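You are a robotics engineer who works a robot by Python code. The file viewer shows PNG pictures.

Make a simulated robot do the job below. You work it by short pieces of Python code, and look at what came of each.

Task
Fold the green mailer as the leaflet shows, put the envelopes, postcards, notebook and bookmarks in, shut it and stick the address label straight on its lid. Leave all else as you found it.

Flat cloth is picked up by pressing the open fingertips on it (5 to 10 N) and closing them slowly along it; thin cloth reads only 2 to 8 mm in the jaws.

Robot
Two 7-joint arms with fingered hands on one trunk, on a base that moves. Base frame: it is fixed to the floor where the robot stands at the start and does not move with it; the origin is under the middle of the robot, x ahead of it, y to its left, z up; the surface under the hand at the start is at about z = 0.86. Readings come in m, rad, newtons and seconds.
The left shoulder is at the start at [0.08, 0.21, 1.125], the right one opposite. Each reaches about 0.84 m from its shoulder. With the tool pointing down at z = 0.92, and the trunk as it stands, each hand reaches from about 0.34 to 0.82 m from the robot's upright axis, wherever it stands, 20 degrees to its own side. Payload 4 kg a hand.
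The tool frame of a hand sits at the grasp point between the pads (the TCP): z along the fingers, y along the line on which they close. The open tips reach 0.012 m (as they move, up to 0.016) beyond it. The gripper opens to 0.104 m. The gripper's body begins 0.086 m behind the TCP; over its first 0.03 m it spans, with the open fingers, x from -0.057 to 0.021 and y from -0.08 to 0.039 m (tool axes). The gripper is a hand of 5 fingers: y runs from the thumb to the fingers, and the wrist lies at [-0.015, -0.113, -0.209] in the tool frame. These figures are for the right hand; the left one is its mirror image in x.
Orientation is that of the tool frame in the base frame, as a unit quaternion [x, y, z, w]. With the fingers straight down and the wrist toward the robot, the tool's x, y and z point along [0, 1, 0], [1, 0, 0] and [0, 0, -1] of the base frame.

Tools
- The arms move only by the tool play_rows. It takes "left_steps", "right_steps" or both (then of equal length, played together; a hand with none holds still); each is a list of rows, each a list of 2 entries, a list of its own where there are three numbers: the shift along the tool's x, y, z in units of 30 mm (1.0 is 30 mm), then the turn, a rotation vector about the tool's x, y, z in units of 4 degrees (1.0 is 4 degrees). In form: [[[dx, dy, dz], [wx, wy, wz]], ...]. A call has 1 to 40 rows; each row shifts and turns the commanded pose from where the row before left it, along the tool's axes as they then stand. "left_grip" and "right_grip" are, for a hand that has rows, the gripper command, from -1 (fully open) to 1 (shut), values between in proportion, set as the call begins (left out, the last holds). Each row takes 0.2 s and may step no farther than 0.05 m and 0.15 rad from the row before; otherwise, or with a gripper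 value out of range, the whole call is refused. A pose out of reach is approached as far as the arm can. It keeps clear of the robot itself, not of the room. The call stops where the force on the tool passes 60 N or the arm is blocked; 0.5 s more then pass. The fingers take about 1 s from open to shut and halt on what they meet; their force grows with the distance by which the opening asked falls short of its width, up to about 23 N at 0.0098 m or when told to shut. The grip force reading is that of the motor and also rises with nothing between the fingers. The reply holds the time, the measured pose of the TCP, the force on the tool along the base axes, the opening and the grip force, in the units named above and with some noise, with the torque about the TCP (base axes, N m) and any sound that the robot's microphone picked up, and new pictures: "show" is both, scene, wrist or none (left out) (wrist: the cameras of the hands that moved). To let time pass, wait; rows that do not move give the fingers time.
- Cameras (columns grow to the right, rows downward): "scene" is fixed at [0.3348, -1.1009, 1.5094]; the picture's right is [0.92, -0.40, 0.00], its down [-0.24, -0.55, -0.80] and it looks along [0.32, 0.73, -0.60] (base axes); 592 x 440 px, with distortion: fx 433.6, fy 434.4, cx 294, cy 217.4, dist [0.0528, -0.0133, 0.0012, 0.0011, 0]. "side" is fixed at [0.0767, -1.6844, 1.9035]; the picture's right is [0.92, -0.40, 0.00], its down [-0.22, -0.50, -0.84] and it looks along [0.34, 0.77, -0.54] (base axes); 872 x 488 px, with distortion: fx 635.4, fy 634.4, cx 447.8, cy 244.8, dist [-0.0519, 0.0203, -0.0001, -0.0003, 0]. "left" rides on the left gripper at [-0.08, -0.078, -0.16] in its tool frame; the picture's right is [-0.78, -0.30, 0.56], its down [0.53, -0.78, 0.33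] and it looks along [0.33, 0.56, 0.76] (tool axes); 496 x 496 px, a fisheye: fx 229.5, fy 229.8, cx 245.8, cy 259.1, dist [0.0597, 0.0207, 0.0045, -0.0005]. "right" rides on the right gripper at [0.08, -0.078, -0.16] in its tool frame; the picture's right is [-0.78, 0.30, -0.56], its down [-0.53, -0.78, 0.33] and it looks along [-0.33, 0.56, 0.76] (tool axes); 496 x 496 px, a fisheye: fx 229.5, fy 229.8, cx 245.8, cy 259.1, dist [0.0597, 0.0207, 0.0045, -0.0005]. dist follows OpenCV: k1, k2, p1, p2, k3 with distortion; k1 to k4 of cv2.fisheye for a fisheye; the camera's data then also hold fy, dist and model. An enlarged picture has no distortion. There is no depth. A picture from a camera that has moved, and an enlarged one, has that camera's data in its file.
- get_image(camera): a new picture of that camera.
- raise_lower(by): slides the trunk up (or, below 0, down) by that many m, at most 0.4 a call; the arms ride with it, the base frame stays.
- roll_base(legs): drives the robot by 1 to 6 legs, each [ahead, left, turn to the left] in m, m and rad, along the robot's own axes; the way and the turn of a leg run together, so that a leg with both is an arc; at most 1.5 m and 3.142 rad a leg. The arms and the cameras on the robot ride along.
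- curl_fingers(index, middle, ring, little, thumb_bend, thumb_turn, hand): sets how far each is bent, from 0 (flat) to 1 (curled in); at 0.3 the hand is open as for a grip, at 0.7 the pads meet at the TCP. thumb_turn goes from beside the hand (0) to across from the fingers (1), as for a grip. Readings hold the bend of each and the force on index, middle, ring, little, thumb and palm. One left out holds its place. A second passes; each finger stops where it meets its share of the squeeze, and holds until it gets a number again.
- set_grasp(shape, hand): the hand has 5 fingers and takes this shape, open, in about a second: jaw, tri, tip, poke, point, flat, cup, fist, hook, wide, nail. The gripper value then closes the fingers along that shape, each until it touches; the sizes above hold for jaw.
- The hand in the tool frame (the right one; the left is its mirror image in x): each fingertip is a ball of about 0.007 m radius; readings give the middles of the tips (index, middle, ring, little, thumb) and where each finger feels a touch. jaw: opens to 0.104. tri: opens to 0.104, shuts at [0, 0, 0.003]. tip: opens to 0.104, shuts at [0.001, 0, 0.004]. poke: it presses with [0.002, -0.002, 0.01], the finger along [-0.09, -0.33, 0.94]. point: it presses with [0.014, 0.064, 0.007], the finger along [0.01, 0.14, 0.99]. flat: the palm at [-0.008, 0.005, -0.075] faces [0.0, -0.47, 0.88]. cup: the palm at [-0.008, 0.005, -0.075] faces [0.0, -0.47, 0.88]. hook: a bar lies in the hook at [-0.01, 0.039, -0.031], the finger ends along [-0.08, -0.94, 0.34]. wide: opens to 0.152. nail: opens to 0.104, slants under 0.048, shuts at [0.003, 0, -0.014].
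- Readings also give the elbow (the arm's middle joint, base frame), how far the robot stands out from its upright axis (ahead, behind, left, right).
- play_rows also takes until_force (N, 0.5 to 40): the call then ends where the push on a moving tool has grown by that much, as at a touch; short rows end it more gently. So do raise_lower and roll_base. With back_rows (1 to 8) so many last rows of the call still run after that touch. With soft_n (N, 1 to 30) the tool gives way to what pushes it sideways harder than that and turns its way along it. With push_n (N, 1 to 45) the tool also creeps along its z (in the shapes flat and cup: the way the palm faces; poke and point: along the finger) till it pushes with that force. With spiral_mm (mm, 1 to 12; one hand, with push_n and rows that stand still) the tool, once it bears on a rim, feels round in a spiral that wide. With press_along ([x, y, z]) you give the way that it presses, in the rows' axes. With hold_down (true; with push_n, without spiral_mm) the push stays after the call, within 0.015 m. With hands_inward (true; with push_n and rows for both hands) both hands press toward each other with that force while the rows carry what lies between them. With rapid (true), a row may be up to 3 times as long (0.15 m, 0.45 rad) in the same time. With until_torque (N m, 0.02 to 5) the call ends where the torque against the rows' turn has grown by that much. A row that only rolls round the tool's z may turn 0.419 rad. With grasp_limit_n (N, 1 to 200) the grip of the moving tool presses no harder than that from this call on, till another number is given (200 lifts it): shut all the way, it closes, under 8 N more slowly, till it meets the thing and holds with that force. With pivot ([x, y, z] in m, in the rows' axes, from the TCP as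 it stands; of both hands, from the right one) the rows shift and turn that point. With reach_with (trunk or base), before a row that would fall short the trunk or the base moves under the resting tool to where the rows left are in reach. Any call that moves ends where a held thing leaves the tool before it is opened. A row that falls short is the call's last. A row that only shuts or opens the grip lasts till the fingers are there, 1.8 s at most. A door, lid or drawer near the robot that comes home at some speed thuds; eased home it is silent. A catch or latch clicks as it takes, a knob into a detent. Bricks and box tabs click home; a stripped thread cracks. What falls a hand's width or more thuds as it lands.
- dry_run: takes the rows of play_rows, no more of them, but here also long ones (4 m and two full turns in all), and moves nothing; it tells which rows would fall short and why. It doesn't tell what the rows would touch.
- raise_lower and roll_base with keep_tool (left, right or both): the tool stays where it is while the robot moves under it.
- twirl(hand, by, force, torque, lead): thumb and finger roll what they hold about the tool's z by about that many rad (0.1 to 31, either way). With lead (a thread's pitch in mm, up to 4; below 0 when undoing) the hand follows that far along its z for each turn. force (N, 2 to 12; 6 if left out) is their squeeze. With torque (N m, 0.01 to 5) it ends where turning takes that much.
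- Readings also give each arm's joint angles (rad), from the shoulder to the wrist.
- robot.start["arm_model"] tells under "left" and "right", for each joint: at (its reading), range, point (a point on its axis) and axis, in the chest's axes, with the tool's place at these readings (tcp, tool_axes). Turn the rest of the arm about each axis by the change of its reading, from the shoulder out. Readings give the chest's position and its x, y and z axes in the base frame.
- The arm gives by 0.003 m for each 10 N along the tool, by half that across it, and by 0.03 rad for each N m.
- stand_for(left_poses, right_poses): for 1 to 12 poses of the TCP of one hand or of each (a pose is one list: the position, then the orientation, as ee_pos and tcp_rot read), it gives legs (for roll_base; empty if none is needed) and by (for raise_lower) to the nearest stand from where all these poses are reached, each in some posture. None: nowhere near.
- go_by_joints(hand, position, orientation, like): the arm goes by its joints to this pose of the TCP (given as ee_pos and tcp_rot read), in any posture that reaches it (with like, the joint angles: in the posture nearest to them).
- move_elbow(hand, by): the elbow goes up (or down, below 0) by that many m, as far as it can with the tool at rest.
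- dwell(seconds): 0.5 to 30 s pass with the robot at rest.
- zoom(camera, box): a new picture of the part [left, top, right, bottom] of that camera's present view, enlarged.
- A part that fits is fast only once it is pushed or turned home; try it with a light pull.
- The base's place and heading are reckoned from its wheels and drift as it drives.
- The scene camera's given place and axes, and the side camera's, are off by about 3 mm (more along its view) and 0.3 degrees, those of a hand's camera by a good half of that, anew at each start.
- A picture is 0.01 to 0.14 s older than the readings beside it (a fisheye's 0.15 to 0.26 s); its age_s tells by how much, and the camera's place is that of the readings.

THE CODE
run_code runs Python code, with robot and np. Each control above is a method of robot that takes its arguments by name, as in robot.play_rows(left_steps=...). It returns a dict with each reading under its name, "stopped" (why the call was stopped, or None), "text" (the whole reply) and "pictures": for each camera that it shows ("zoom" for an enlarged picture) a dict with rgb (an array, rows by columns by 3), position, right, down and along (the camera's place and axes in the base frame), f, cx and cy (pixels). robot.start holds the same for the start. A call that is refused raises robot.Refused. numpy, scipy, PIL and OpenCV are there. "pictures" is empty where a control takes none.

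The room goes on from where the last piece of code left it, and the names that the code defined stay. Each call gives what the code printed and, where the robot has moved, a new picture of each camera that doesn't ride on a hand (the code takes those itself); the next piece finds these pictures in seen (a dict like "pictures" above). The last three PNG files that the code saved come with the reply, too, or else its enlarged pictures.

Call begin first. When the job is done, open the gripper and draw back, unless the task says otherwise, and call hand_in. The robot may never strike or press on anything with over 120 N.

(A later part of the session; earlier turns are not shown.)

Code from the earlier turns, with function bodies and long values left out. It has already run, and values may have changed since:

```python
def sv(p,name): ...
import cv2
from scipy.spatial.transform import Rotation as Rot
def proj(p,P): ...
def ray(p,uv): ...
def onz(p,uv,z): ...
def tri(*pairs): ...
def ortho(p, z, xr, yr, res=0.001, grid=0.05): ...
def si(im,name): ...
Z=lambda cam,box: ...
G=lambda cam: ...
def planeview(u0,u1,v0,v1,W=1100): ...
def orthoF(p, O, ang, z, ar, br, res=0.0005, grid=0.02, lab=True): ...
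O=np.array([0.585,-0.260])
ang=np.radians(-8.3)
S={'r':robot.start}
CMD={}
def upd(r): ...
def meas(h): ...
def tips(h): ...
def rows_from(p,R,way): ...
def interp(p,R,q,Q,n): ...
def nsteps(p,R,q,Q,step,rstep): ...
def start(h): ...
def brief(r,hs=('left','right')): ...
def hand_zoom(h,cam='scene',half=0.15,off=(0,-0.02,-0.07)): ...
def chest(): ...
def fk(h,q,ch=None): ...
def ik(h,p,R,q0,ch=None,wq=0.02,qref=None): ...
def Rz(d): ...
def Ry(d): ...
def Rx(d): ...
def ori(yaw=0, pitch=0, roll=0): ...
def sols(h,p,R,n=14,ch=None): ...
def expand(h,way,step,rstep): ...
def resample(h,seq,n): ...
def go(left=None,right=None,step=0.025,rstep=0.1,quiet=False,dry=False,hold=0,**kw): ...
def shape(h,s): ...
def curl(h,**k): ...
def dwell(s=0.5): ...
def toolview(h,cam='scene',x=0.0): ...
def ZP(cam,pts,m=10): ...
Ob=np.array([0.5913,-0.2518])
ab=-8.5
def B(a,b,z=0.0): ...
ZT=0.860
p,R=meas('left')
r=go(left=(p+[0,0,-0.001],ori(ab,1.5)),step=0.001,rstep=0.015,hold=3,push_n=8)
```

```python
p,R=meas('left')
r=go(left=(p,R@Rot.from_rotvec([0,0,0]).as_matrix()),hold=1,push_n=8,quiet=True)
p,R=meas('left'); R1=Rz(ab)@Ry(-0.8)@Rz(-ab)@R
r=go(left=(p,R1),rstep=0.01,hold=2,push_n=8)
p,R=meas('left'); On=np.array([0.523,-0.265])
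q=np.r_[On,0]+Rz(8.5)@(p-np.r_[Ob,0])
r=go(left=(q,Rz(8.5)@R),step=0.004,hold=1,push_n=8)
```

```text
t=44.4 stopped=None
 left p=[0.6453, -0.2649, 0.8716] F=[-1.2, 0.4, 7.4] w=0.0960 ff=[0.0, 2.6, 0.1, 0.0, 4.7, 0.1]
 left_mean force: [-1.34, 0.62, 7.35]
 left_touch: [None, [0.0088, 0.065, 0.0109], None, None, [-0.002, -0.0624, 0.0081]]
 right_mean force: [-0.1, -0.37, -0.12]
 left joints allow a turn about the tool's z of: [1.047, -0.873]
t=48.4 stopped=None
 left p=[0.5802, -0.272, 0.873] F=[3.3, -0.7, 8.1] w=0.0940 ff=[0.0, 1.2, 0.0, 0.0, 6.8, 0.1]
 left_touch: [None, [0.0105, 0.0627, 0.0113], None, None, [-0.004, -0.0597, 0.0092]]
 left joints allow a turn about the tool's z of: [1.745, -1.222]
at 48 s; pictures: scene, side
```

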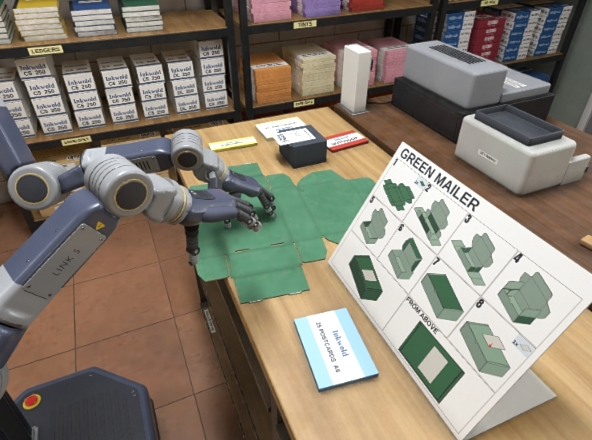

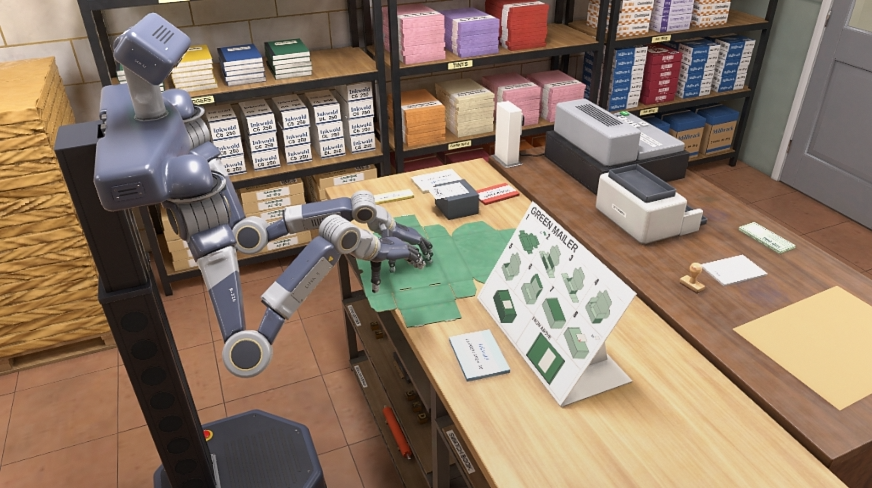

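```python
p,R=meas('left')
go(left=(p+[0,0,0.03],R),quiet=True); CMD.clear()
shape('left','wide'); r=dwell(0.5); print(r['left_fingertips'],r['left_bend'])
go(left=(B(45,-5,25),ori(ab)),hold=1); print(tips('left'))
```

```text
[[-0.0058, 0.0818, -0.0155], [0.011, 0.0827, -0.0134], [0.0269, 0.0825, -0.0167], [0.0459, 0.0779, -0.0385], [-0.001, -0.0837, -0.0147]] [0.14, 0.16, 0.13, 0.0, 0.0, 1.0]
t=53.6 stopped=None
 left p=[0.6369, -0.2631, 0.8863] F=[0.8, -0.2, 0.4] w=0.1520 ff=[0.1, 0.1, 0.0, 0.0, 0.0, 0.0] err=[1.8, 0.3, 1.3] mm 0.5 deg
 left joints allow a turn about the tool's z of: [1.222, -1.047]
[[ 0.71712289 -0.28054091  0.90130774]
 [ 0.72138556 -0.26417641  0.89933728]
 [ 0.72247998 -0.24827799  0.90258265]
 [ 0.72075184 -0.22888692  0.92445501]
 [ 0.55399219 -0.2522165   0.90148632]]
at 54 s; pictures: scene, side
```

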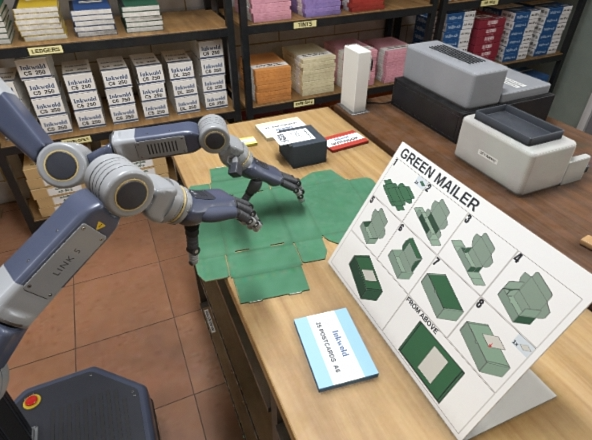

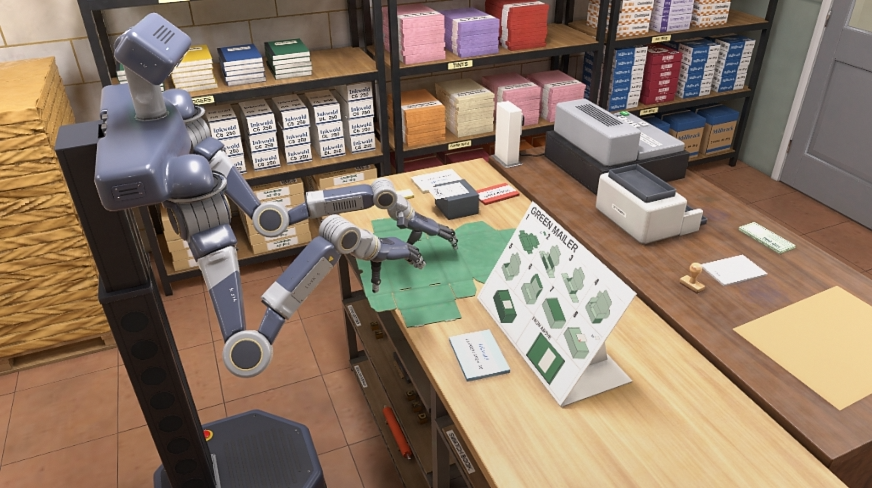

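```python
CMD.clear()
go(left=(B(50,-5,3),ori(ab,0.7)),step=0.01,quiet=True)
r=go(left=(B(50,-5,-10),ori(ab,0.7)),step=0.002,until_force=3)
p,R=meas('left')
r=go(left=(p,R),hold=3,push_n=7); print(tips('left'))
```

```text
t=56.3 stopped=stopped in row 6 (left hand): the force on the tool changed by as much as was asked; the commanded pose now lies on the row's line, as far along as the tool got
 left p=[0.64, -0.2641, 0.8546] F=[0.3, 0.1, 1.0] w=0.1520 ff=[0.1, 0.0, 0.0, 0.1, 1.6, 0.0]
 left_touch: [None, None, None, None, [-0.0002, -0.0838, -0.009]]
 left joints allow a turn about the tool's z of: [1.047, -0.873]
 stopped in row 6 (left hand): the force on the tool changed by as much as was asked; the commanded pose now lies on the row's line, as far along as the tool got
t=57.3 stopped=None
 left p=[0.6395, -0.2642, 0.8539] F=[-0.2, 0.4, 6.3] w=0.1520 ff=[0.0, 3.1, 0.1, 0.1, 3.3, 0.0]
 left_mean force: [-0.38, -0.27, 4.3]
 left_touch: [None, [0.0099, 0.0886, -0.0066], None, None, [-0.0001, -0.0844, -0.0091]]
 right_mean force: [-0.12, -0.04, 0.02]
 left joints allow a turn about the tool's z of: [1.047, -0.873]
[[ 0.7191978  -0.28204829  0.87107061]
 [ 0.7240356  -0.26569573  0.86914715]
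 [ 0.72475689 -0.24981237  0.87214854]
 [ 0.72262975 -0.23018345  0.89377216]
 [ 0.55603953 -0.25090866  0.86839588]]
at 57 s; pictures: scene, side
```

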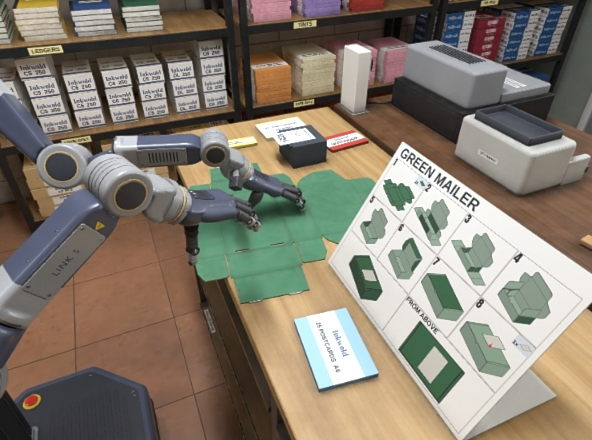

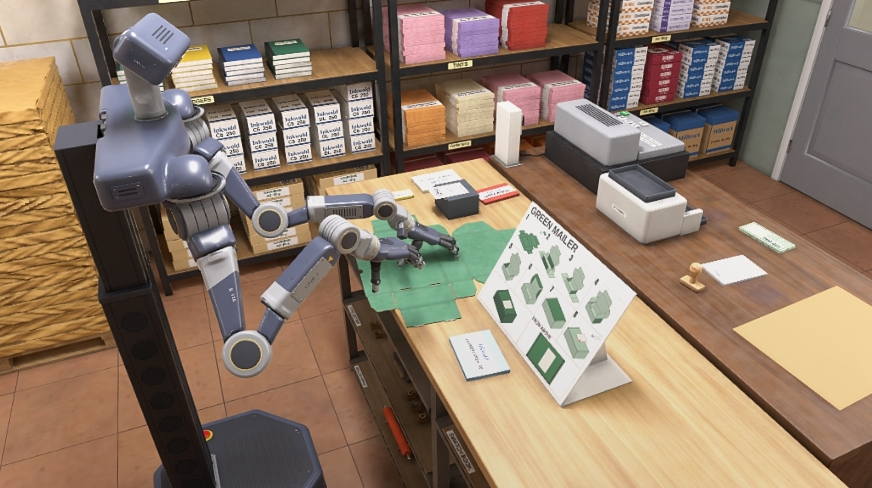

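```python
p,R=meas('left'); 
q=np.r_[On,0]+Rz(8.5)@(p-np.r_[Ob,0]); SL=(q,Rz(8.5)@R)
r=go(left=(p+(q-p)/3,Rz(8.5/3)@R),step=0.003,hold=2,push_n=7)
```

```text
t=59.9 stopped=None
 left p=[0.6191, -0.2666, 0.8549] F=[2.6, 0.5, 7.6] w=0.1520 ff=[0.1, 4.1, 0.0, 0.1, 4.5, 0.0]
 left_mean force: [2.92, 0.33, 7.3]
 left_touch: [None, [0.0082, 0.0866, -0.0058], None, None, [0.0, -0.0835, -0.0096]]
 right_mean force: [0.27, -0.11, -0.2]
 left joints allow a turn about the tool's z of: [1.222, -1.047]
at 60 s; pictures: scene, side
```

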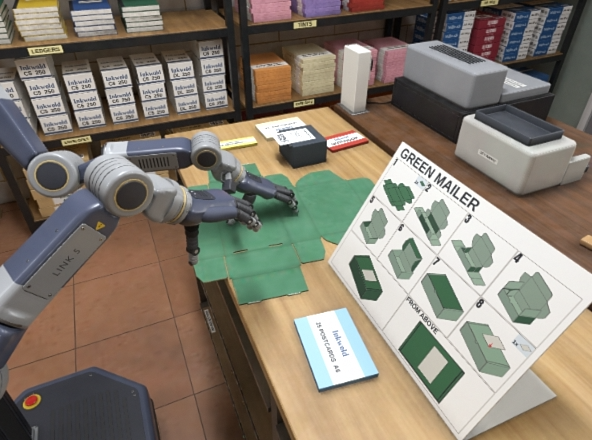

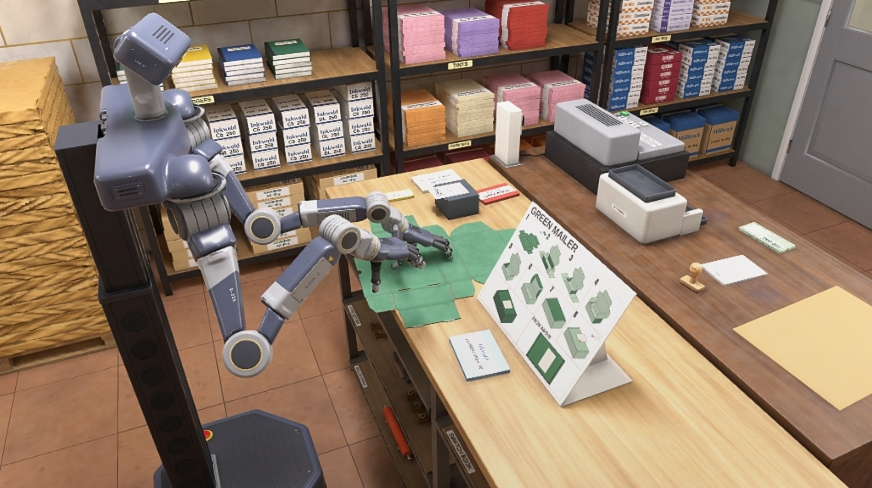

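```python
pS=Z('scene',[170,150,400,320])
si(orthoF(pS,O,ang,0.862,(-0.2,0.2),(-0.3,0.3),0.0006),'a.png')
si(orthoF(G('right'),O,ang,0.862,(-0.2,0.2),(-0.3,0.3),0.0006),'b.png')
```

```text
at 60 s; pictures: a.png, b.png
```

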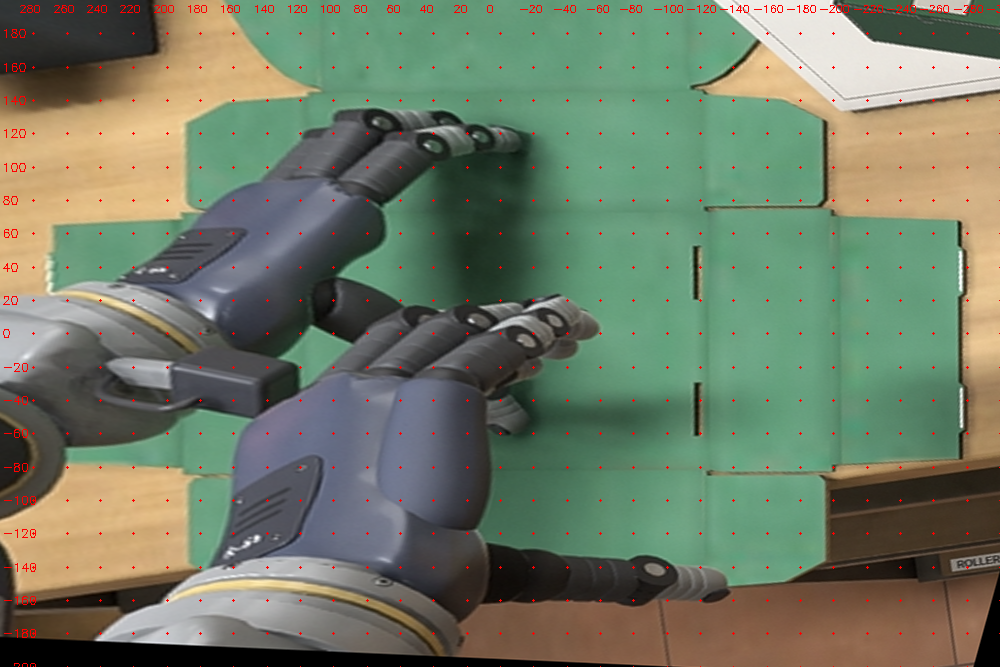

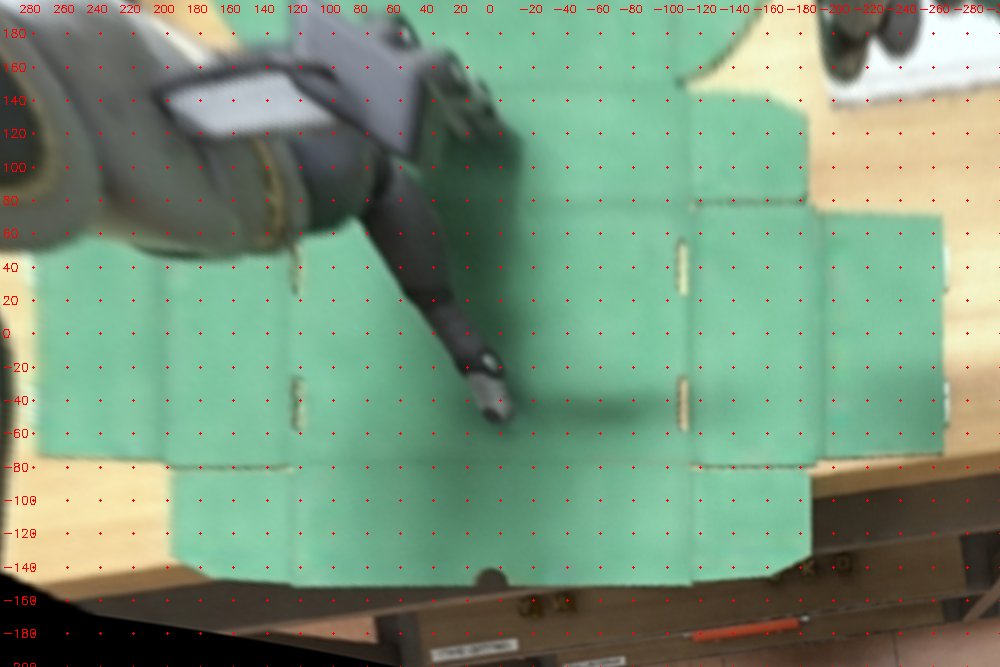

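```python
p,R=meas('left')
go(left=(p+[0,0,0.06],R),quiet=True); CMD.clear()
Ob=np.array([0.5855,-0.2535]); ab=-8.2
shape('left','flat'); shape('right','flat'); r=dwell(1); print(r['left_fingertips'],r['right_fingertips'])
def at(h,P,R,k=1):
    # tool pose that puts fingertip k (or a tool point) at P
    t=np.array(S['r'][h+'_fingertips'][k]) if np.isscalar(k) else np.array(k)
    return (np.array(P)-R@t,R)
RL=ori(ab-20,8); RR=ori(ab+20,8)
go(left=at('left',B(55,110,50),RL),right=at('right',B(55,-110,50),RR),dry=True)
go(left=at('left',B(55,110,50),RL),right=at('right',B(55,-110,50),RR),hold=1); print(tips('left'),tips('right'))
```

```text
[[-0.012, 0.097, -0.0256], [0.0104, 0.103, -0.0162], [0.0336, 0.0972, -0.0242], [0.054, 0.0747, -0.0343], [-0.0407, 0.0567, -0.0474]] [[0.0113, 0.0933, -0.0212], [-0.0111, 0.1014, -0.0131], [-0.0329, 0.098, -0.0239], [-0.0543, 0.073, -0.0329], [0.0403, 0.0572, -0.0475]]
every row is in reach
left fingertips at the last pose, as now bent (base frame): [[0.638, -0.169, 0.918], [0.656, -0.153, 0.91], [0.66, -0.13, 0.917], [0.649, -0.1, 0.924], [0.588, -0.175, 0.934]]
right fingertips at the last pose, as now bent (base frame): [[0.611, -0.35, 0.916], [0.624, -0.369, 0.909], [0.624, -0.393, 0.92], [0.603, -0.418, 0.925], [0.566, -0.33, 0.937]]
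t=66.5 stopped=None
 left p=[0.5625, -0.1162, 0.879] F=[0.1, 0.3, 0.2] w=0.0961 ff=[0.1, 0.1, 0.1, 0.0, 0.0, 0.0] err=[-0.3, -1.7, -0.6] mm 0.3 deg
 right p=[0.5261, -0.3799, 0.8819] F=[0.4, 1.0, -0.2] w=0.0001 ff=[0.0, 0.0, 0.1, 0.0, 0.1, 0.0] err=[0.6, -0.4, -1.0] mm 0.2 deg
 left joints allow a turn about the tool's z of: [1.92, -2.967]
 right joints allow a turn about the tool's z of: [2.967, -3.142]
[[ 0.63814899 -0.17042854  0.91830465]
 [ 0.65516807 -0.154143    0.90986353]
 [ 0.66007077 -0.13044182  0.91694148]
 [ 0.64882237 -0.10124742  0.92369284]
 [ 0.58667199 -0.17536347  0.93407757]] [[ 0.61126559 -0.35037344  0.91591507]
 [ 0.62616565 -0.36887386  0.91131479]
 [ 0.62462126 -0.39273229  0.91913592]
 [ 0.60361921 -0.41907516  0.92451431]
 [ 0.56670659 -0.33022983  0.93700135]]
at 66 s; pictures: scene, side
```

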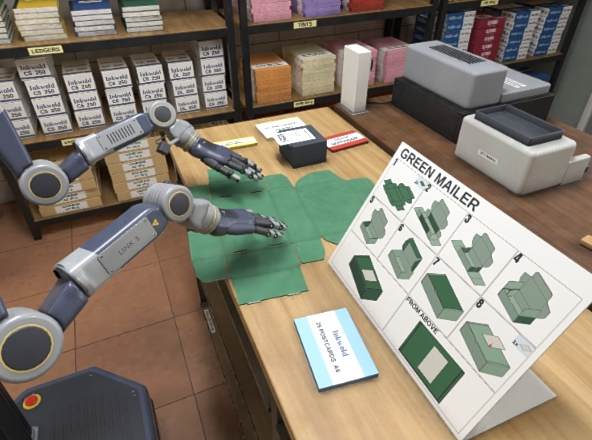

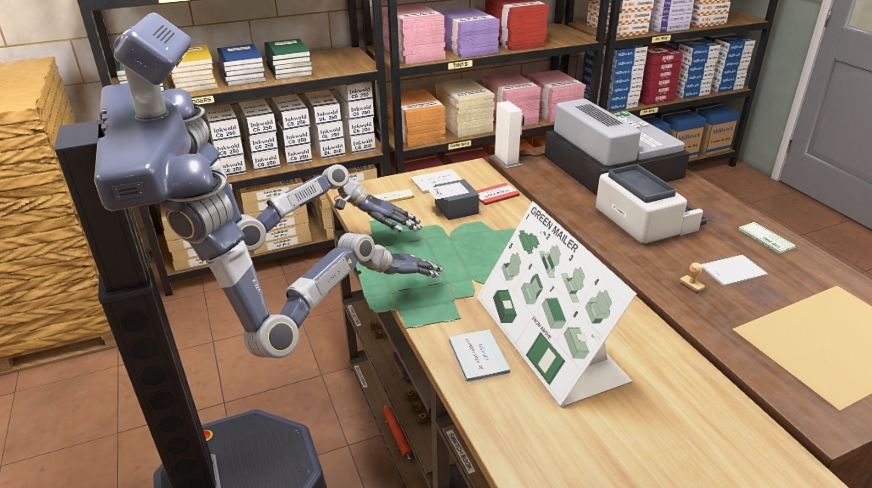

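```python
def touch(h,d,f=2.5,step=0.002,**kw):
    p,R=start(h); r=go(**{h:(p+np.array(d),R)},step=step,until_force=f,quiet=True,**kw); return r
def brief(r,hs=('left','right')):
    s='t=%.1f stopped=%s'%(r['t'],(r['stopped'] or '')[:75])
    for h in hs:
        s+='\n %s p=%s F=%s w=%.4f ff=%s'%(h,np.round(r[h+'_ee_pos'],4).tolist(),r.get(h+'_mean force',r[h+'_ft_force']),r[h+'_width'],r[h+'_finger forces'])
        if h in CMD:
            p,R=meas(h); s+=' err=%s mm %.1f deg'%(np.round((p-CMD[h][0])*1000,1).tolist(),np.degrees(np.linalg.norm(Rot.from_matrix(R.T@CMD[h][1]).as_rotvec())))
        if h+'_touch' in r: s+=' touch=%s'%r[h+'_touch']
    known=set(r.keys())
    extra=[l for l in r['text'].split('\n') if l.split(':')[0] not in known and not l.startswith('at ') and not l.startswith('stopped in row')]
    if extra: s+='\n EXTRA '+' | '.join(extra)
    for k in r:
        if k not in robot.start and 'mean force' not in k and 'touch' not in k and 'joints allow' not in k: s+='\n %s: %s'%(k,r[k])
    print(s)
CMD.clear()
go(left=at('left',B(60,95,16),RL),right=at('right',B(60,-95,16),RR),step=0.012,quiet=True)
touch('left',[0,0,-0.02],2.5); touch('right',[0,0,-0.02],2.5)
r=dwell(0.5); brief(r); print(tips('left'),tips('right'))
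```

```text
t=70.4 stopped=stopped in row 10 (left hand): the force on the tool changed by as much as 
 left p=[0.5653, -0.1281, 0.8323] F=[-0.3, -0.8, 2.5] w=0.0961 ff=[0.0, 1.6, 0.0, 0.1, 0.0, 0.0] touch=[None, [0.0111, 0.1066, -0.0158], None, None, None]
 stopped in row 10 (left hand): the force on the tool changed by as much as was asked; the commanded pose now lies on the row's line, as far along as the tool got
t=72.9 stopped=stopped in row 10 (right hand): the force on the tool changed by as much as
 right p=[0.5299, -0.3672, 0.8328] F=[-1.9, -1.4, 2.6] w=0.0001 ff=[0.0, 2.0, 0.0, 0.0, 0.0, 0.1] touch=[None, [-0.0112, 0.1051, -0.0141], None, None, None]
 stopped in row 10 (right hand): the force on the tool changed by as much as was asked; the commanded pose now lies on the row's line, as far along as the tool got
t=73.4 stopped=
 left p=[0.5668, -0.1298, 0.835] F=[1.16, -0.13, 2.03] w=0.0961 ff=[0.1, 2.1, 0.0, 0.0, 0.0, 0.0] touch=[None, [0.0102, 0.1042, -0.0129], None, None, None]
 right p=[0.5298, -0.3671, 0.8326] F=[-1.29, 0.13, 1.42] w=0.0001 ff=[0.0, 0.9, 0.0, 0.1, 0.0, 0.0] touch=[None, [-0.0101, 0.1062, -0.0136], None, None, None]
[[ 0.6422814  -0.18372073  0.8750434 ]
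 [ 0.66045317 -0.16835291  0.86915212]
 [ 0.66429307 -0.14434324  0.87323513]
 [ 0.65256364 -0.11453176  0.88044457]
 [ 0.5906918  -0.18876916  0.89040721]] [[ 0.61714851 -0.33653995  0.86926499]
 [ 0.63318582 -0.35766109  0.86742857]
 [ 0.62805456 -0.3805459   0.87032094]
 [ 0.60725675 -0.40723865  0.87563581]
 [ 0.57053066 -0.31755316  0.88772081]]
at 73 s; pictures: scene, side
```

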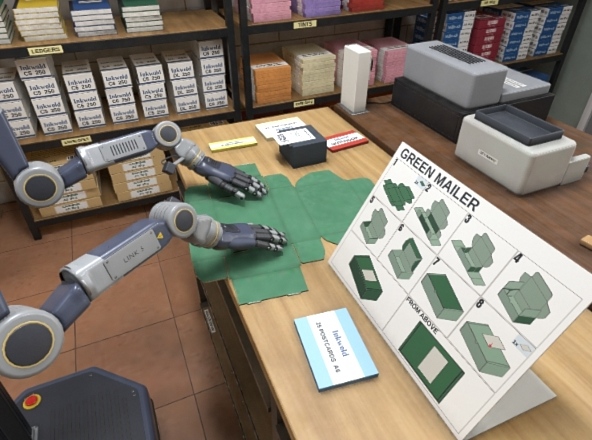

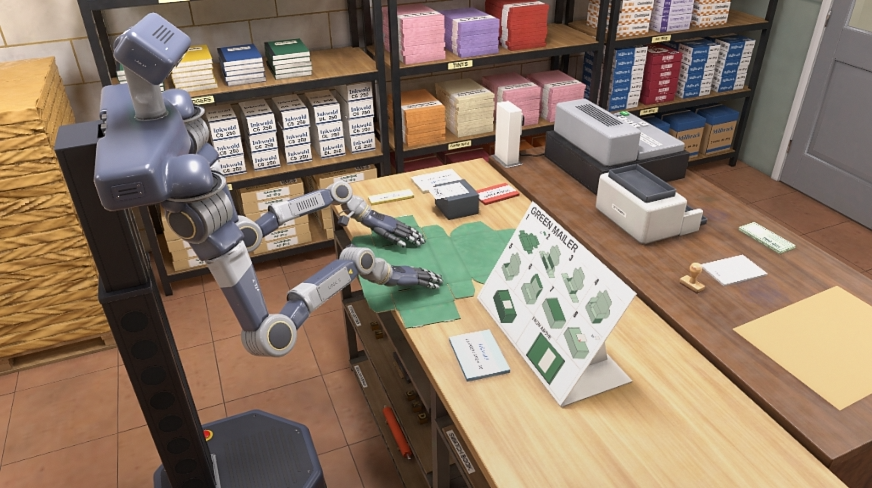

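```python
pl_,Rl=meas('left'); pr_,Rr=meas('right')
go(left=(pl_+[0,0,-0.003],Rl),right=(pr_+[0,0,-0.004],Rr),step=0.002,hold=2)
def carry(h,On,dang,f=1.0):
    p,R=start(h); q=np.r_[Ob+(On-Ob)*f,0]+Rz(dang*f)@(p-np.r_[Ob,0]); return (q,Rz(dang*f)@R)
On=np.array([0.523,-0.265])
go(left=carry('left',On,8.2),right=carry('right',On,8.2),step=0.004,hold=2)
```

```text
t=74.9 stopped=
 left p=[0.5673, -0.1304, 0.8321] F=[0.6, 0.18, 2.8] w=0.0961 ff=[0.1, 2.8, 0.0, 0.0, 0.0, 0.1] err=[0.5, -0.6, 0.1] mm 0.3 deg touch=[None, [0.0111, 0.105, -0.015], None, None, None]
 right p=[0.5296, -0.3653, 0.8307] F=[-0.79, -0.41, 3.45] w=0.0962 ff=[0.0, 3.6, 0.0, 0.0, 0.0, 0.0] err=[-0.2, 1.8, 2.1] mm 0.5 deg touch=[None, [-0.0108, 0.1072, -0.0168], None, None, None]
t=79.8 stopped=
 left p=[0.4877, -0.1453, 0.8311] F=[1.24, 0.3, 2.9] w=0.0961 ff=[0.1, 2.7, 0.0, 0.0, 0.1, 0.0] err=[0.9, -0.1, -0.9] mm 0.5 deg touch=[None, [0.0111, 0.1052, -0.0133], None, None, None]
 right p=[0.4866, -0.3837, 0.8316] F=[1.02, 0.29, 4.89] w=0.0962 ff=[0.0, 5.2, 0.0, 0.0, 0.0, 0.1] err=[2.5, 1.7, 3.0] mm 0.9 deg touch=[None, [-0.0113, 0.1046, -0.015], None, None, None]
at 80 s; pictures: scene, side
```

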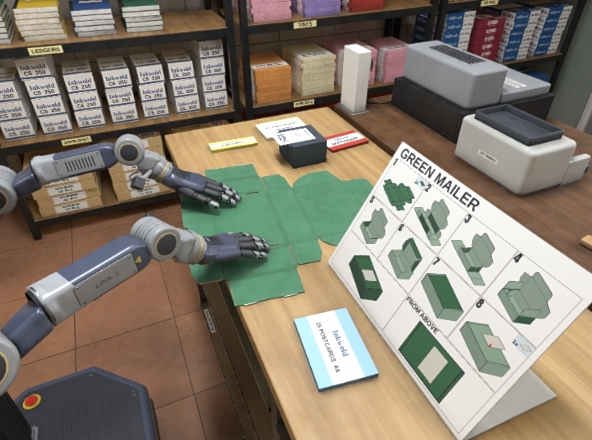

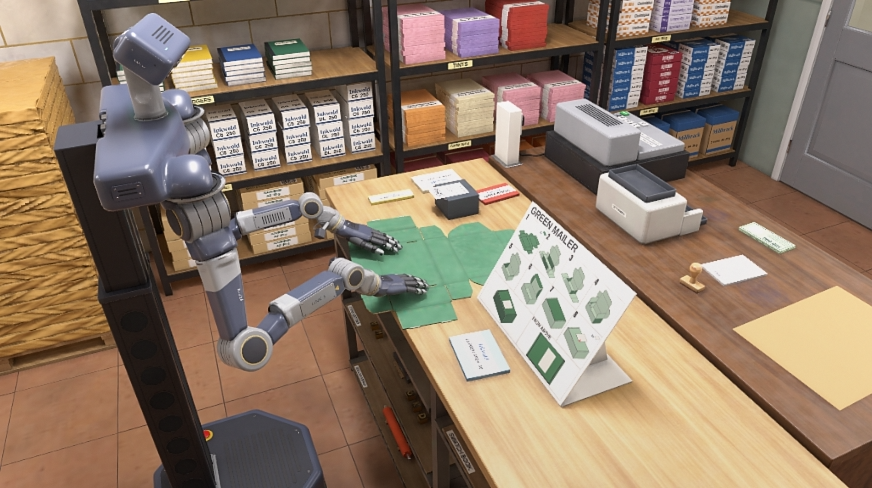

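```python
pl_,Rl=start('left'); pr_,Rr=start('right')
go(left=(pl_+[0,0,0.03],Rl),right=(pr_+[0,0,0.03],Rr),step=0.008,quiet=True)
go(left=(pl_+[0,0.04,0.12],Rl),right=(pr_+[0,-0.04,0.12],Rr),hold=2)
pS=Z('scene',[150,150,400,320])
si(orthoF(pS,On,0,0.862,(-0.2,0.3),(-0.3,0.3),0.0006),'a.png')
si(orthoF(G('right'),On,0,0.862,(-0.2,0.3),(-0.3,0.3),0.0006),'b.png')
si(orthoF(G('left'),On,0,0.862,(-0.2,0.3),(-0.3,0.3),0.0006),'c.png')
```

```text
t=82.3 stopped=
 left p=[0.4873, -0.1033, 0.9518] F=[-0.23, 0.16, -0.05] w=0.0961 ff=[0.0, 0.0, 0.0, 0.0, 0.0, 0.0] err=[0.5, 1.9, -0.2] mm 0.4 deg
 right p=[0.4861, -0.4237, 0.949] F=[0.04, 0.11, 0.38] w=0.0962 ff=[0.0, 0.0, 0.0, 0.0, 0.1, 0.0] err=[2.0, 1.7, 0.4] mm 0.3 deg
at 82 s; pictures: scene, side, a.png, b.png, c.png
```

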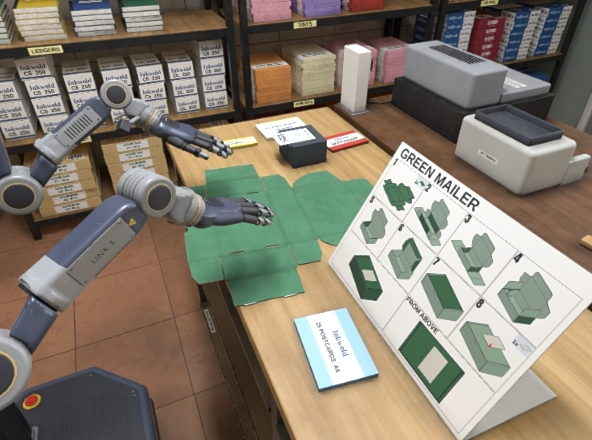

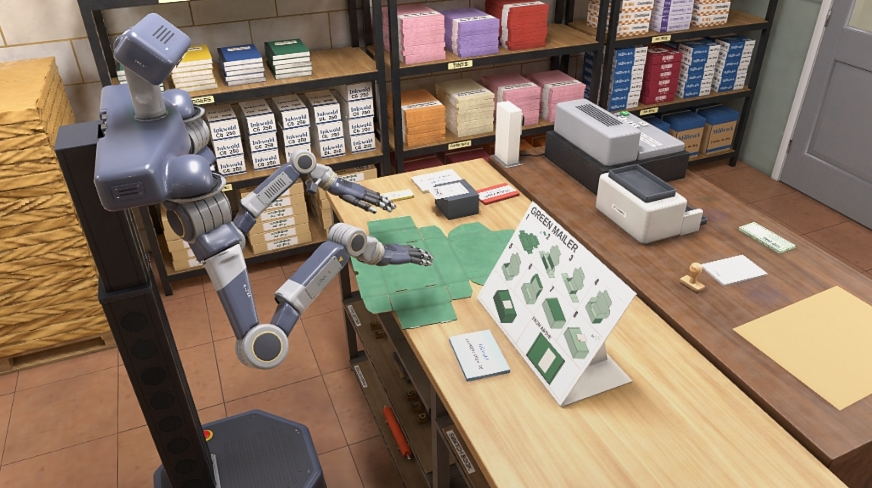

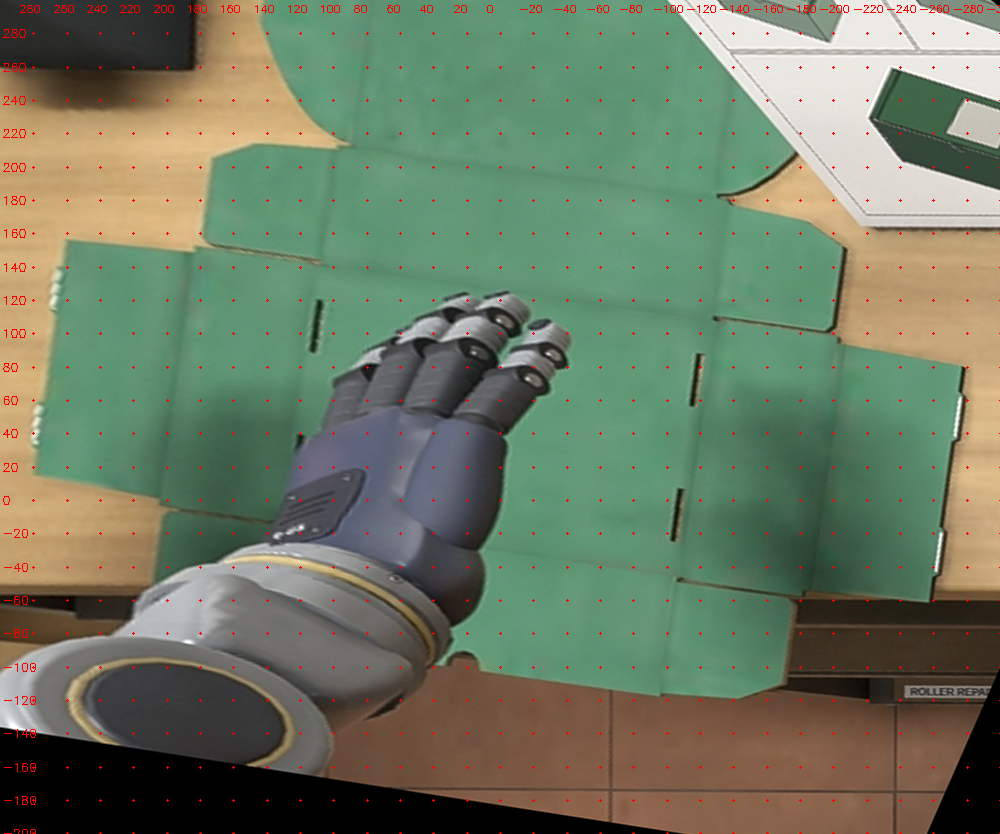

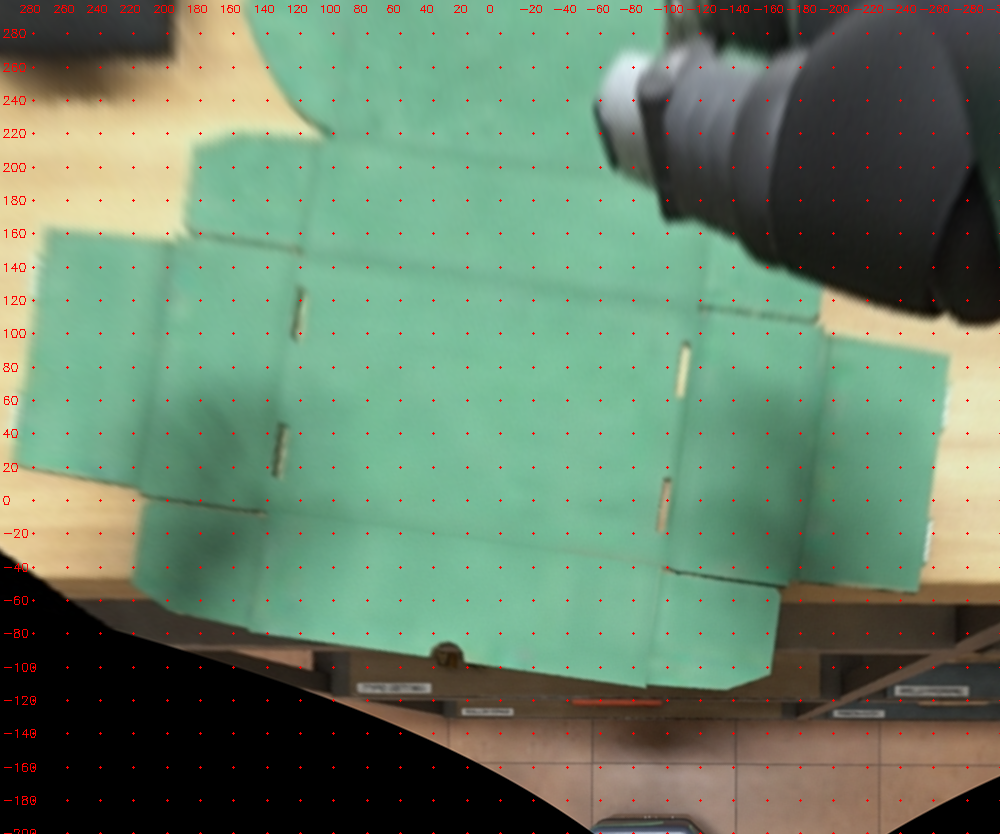

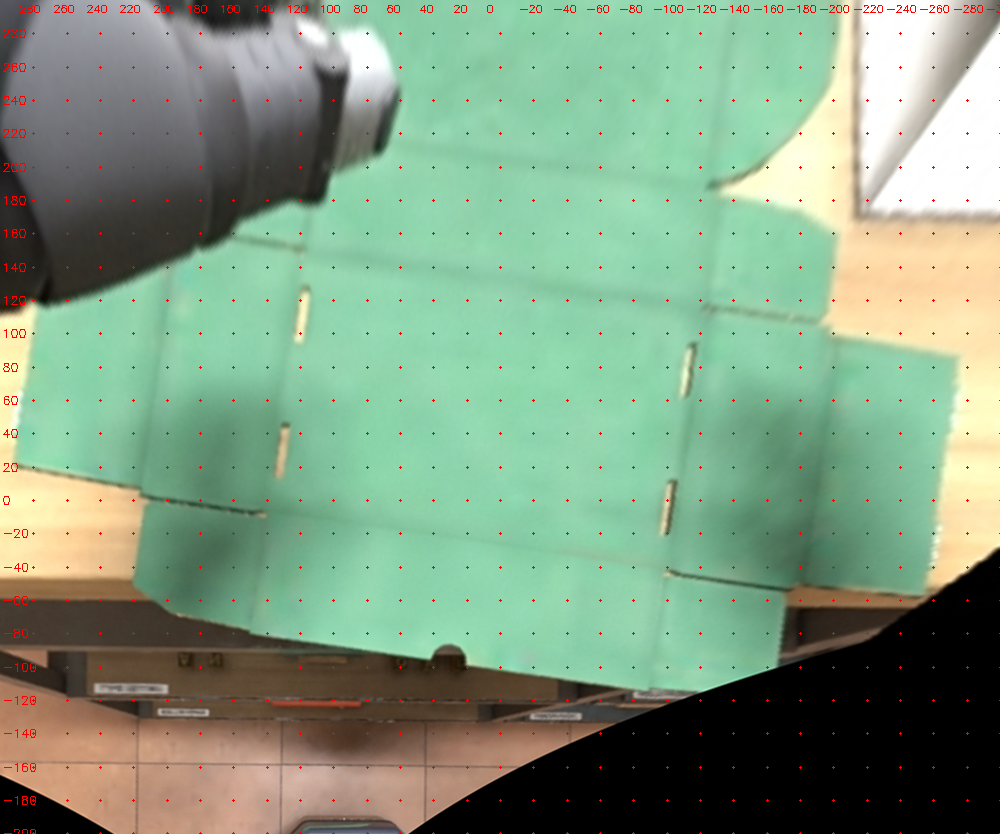

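```python
Ob=np.array([0.577,-0.257]); ab=-8.2; ZT=0.860
ANG=dict(F=0,Bk=0,L=0,T=0,eFL=0,eFR=0,eBL=0,eBR=0,dL=0,dR=0,sL=0,sR=0,iL=0,iR=0)
def T4(R=np.eye(3),t=(0,0,0)):
    M=np.eye(4); M[:3,:3]=R; M[:3,3]=t; return M
def hinge(par,org,phi,deg):
    # child frame: x points away from the hinge, y along the hinge, z = inner face
    return par@T4(Rz(phi),org)@T4(Ry(-deg))
def frames(A=None,O_=None,a_=None,base=None):
    A={**ANG,**(A or {})}; O_=Ob if O_ is None else O_; a_=ab if a_ is None else a_
    F={}; F['base']=T4(Rz(a_),[O_[0]*1000,O_[1]*1000,ZT*1000+1]) if base is None else base
    b=F['base']
    F['F']=hinge(b,(-78,0,0),180,A['F']); F['Bk']=hinge(b,(78,0,0),0,A['Bk'])
    F['L']=hinge(F['Bk'],(73,0,0),0,A['L']); F['T']=hinge(F['L'],(151,0,0),0,A['T'])
    F['eFL']=hinge(F['F'],(0,-119,0),-90,A['eFL']); F['eFR']=hinge(F['F'],(0,119,0),90,A['eFR'])
    F['eBL']=hinge(F['Bk'],(0,119,0),90,A['eBL']); F['eBR']=hinge(F['Bk'],(0,-119,0),-90,A['eBR'])
    F['dL']=hinge(F['L'],(0,111.5,0),90,A['dL']); F['dR']=hinge(F['L'],(0,-111.5,0),-90,A['dR'])
    for s,k in ((1,'L'),(-1,'R')):
        F['s'+k]=hinge(b,(0,121.5*s,0),90*s,A['s'+k])
        F['m'+k]=hinge(F['s'+k],(73.5,0,0),0,A['i'+k]/2); F['i'+k]=hinge(F['m'+k],(6,0,0),0,A['i'+k]/2)
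    return F
def rect(u,w,w2=None):
    w2=w if w2 is None else w2; return [(0,-w),(u,-w2),(u,w2),(0,w)]
ear=[(0,2),(68,2),(74,7),(74,54),(49,66),(0,70)]
dust=[(0,2),(12,4),(24,11),(43,30),(56,50),(64,66),(64,121),(0,143)]
fl=lambda P:[(x,-y) for x,y in P]
SH={'base':[(-78,-121),(78,-121),(78,121),(-78,121)],'F':rect(72,119),'Bk':rect(73,119),'L':rect(151,111.5),
 'T':[(0,-107),(49,-107),(62,-101),(67,-89),(67,89),(62,101),(49,107),(0,107)],
 'eFL':ear,'eFR':fl(ear),'eBL':fl(ear),'eBR':ear,'dL':fl(dust),'dR':dust,
 'sL':rect(73.5,79),'sR':rect(73.5,79),'mL':rect(6,75),'mR':rect(6,75),'iL':rect(71,75,72),'iR':rect(71,75,72)}
def PP(F,k,u,v,n=0): return (F[k]@np.array([u,v,n,1.]))[:3]/1000
OFF={'scene':np.array([-0.006,-0.009,0]),'side':np.array([-0.005,-0.009,0])}
def overlay(p,A=None,off=np.zeros(3),keys=None,col=(255,0,0),im=None,sc=1,**kw):
    F=frames(A,**kw)
    if im is None: im=np.ascontiguousarray(cv2.resize(p['rgb'],None,fx=sc,fy=sc,interpolation=cv2.INTER_CUBIC))
    for k,P in SH.items():
        if keys and k not in keys: continue
        P=np.array(P+[P[0]],float); Q=np.concatenate([np.linspace(P[i],P[i+1],8) for i in range(len(P)-1)])
        W=np.array([PP(F,k,u,v) for u,v in Q])+off
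        ok=((W-p['position'])@np.array(p['along']))>0.01
        uv=(proj(p,W)+0.5)*sc-0.5
        for i in range(len(uv)-1):
            if ok[i] and ok[i+1] and i%2==0: cv2.line(im,tuple(np.round(uv[i]*8).astype(int).tolist()),tuple(np.round(uv[i+1]*8).astype(int).tolist()),col,1,cv2.LINE_AA,3)
    return im
si(overlay(Z('side',[340,190,540,340]),off=OFF['side']),'a.png')
si(overlay(G('right'),sc=2),'b.png')
```

```text
at 82 s; pictures: a.png, b.png
```

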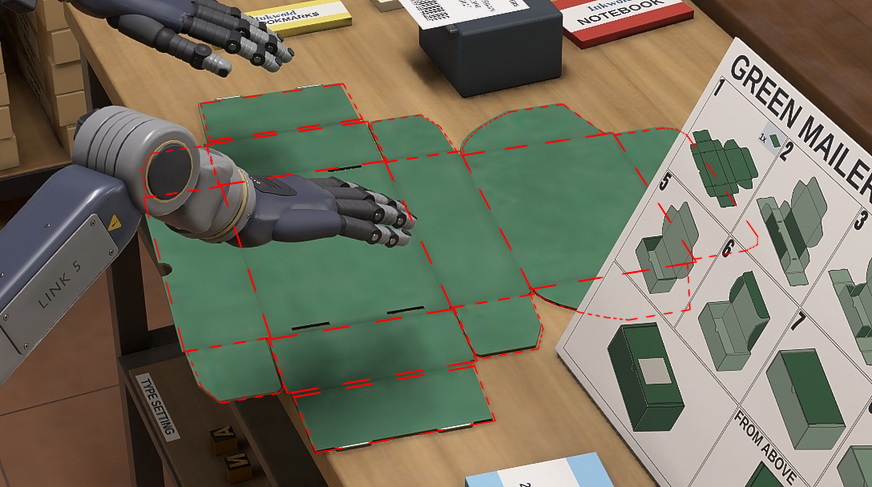

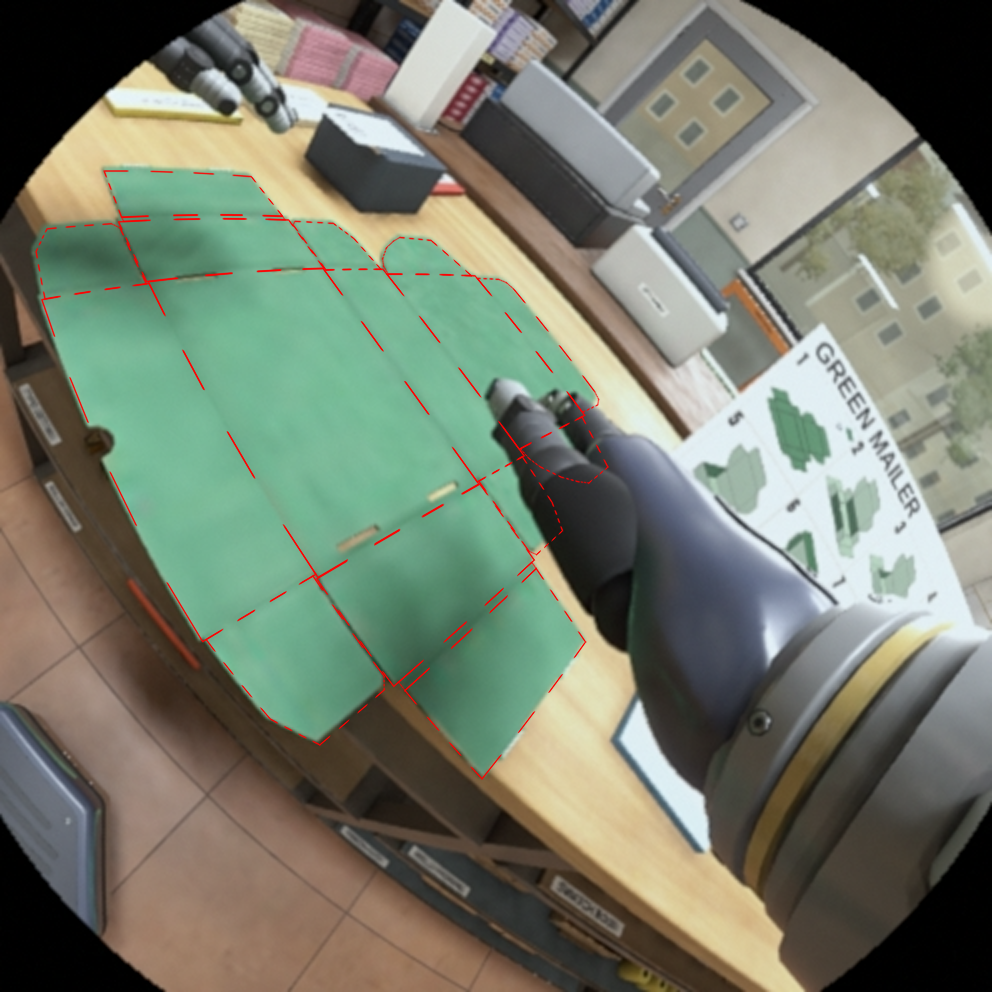

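```python
shape('left','jaw'); CMD.clear()
RL=ori(ab-80,2); RR=ori(ab+20,5)
wl=[(B(35,30,120),RL)]
wr=[at('right',B(-185,-50,100),RR),at('right',B(-185,-40,-32),RR)]
go(left=wl,right=wr,dry=True)
```

```text
every row is in reach
left fingertips at the last pose, as now bent (base frame): [[0.612, -0.293, 0.98], [0.629, -0.293, 0.978], [0.646, -0.297, 0.985], [0.663, -0.29, 1.003], [0.604, -0.18, 0.974]]
right fingertips at the last pose, as now bent (base frame): [[0.372, -0.252, 0.833], [0.387, -0.271, 0.828], [0.383, -0.295, 0.833], [0.363, -0.321, 0.84], [0.326, -0.233, 0.852]]
at 83 s; pictures: scene, side
```

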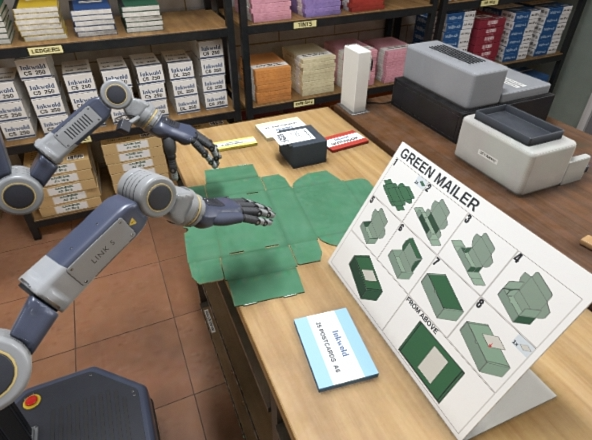

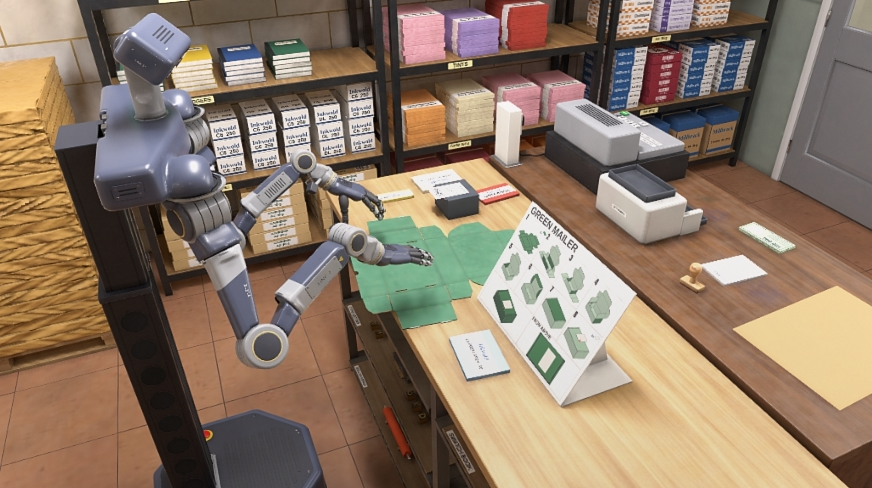

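```python
go(right=wr,hold=1)
go(left=wl,quiet=True); CMD.pop('left')
go(left=(B(35,20,22),RL),step=0.02,quiet=True)
touch('left',[0,0,-0.02],3)
def press(h,n=8,hold=3,**kw):
    r=upd(robot.play_rows(**{h+'_steps':[[[0,0,0],[0,0,0]]]*hold},push_n=n,**kw)); CMD.pop(h,None); brief(r,[h]); return r
press('left',10,hold_down=True)
```

```text
t=87.0 stopped=
 right p=[0.2827, -0.2816, 0.8006] F=[0.1, -0.5, -0.1] w=0.0962 ff=[0.1, 0.0, 0.1, 0.0, 0.0, 0.1] err=[-1.1, -0.1, 0.7] mm 0.5 deg
t=94.0 stopped=stopped in row 7 (left hand): the force on the tool changed by as much as w
 left p=[0.6152, -0.2412, 0.8726] F=[-0.5, -0.8, 2.3] w=0.1015 ff=[0.1, 0.0, 0.0, 0.1, 1.7, 0.0] touch=[None, None, None, None, [-0.0007, -0.06, 0.0078]]
 stopped in row 7 (left hand): the force on the tool changed by as much as was asked; the commanded pose now lies on the row's line, as far along as the tool got
t=94.8 stopped=
 left p=[0.615, -0.242, 0.8717] F=[-0.94, -0.04, 6.37] w=0.0951 ff=[0.1, 3.8, 0.0, 0.0, 5.3, 0.0] touch=[None, [0.0083, 0.0622, 0.0106], None, None, [-0.0006, -0.0619, 0.0068]]
 left_still pressing with: 10
at 95 s; pictures: scene, side
```

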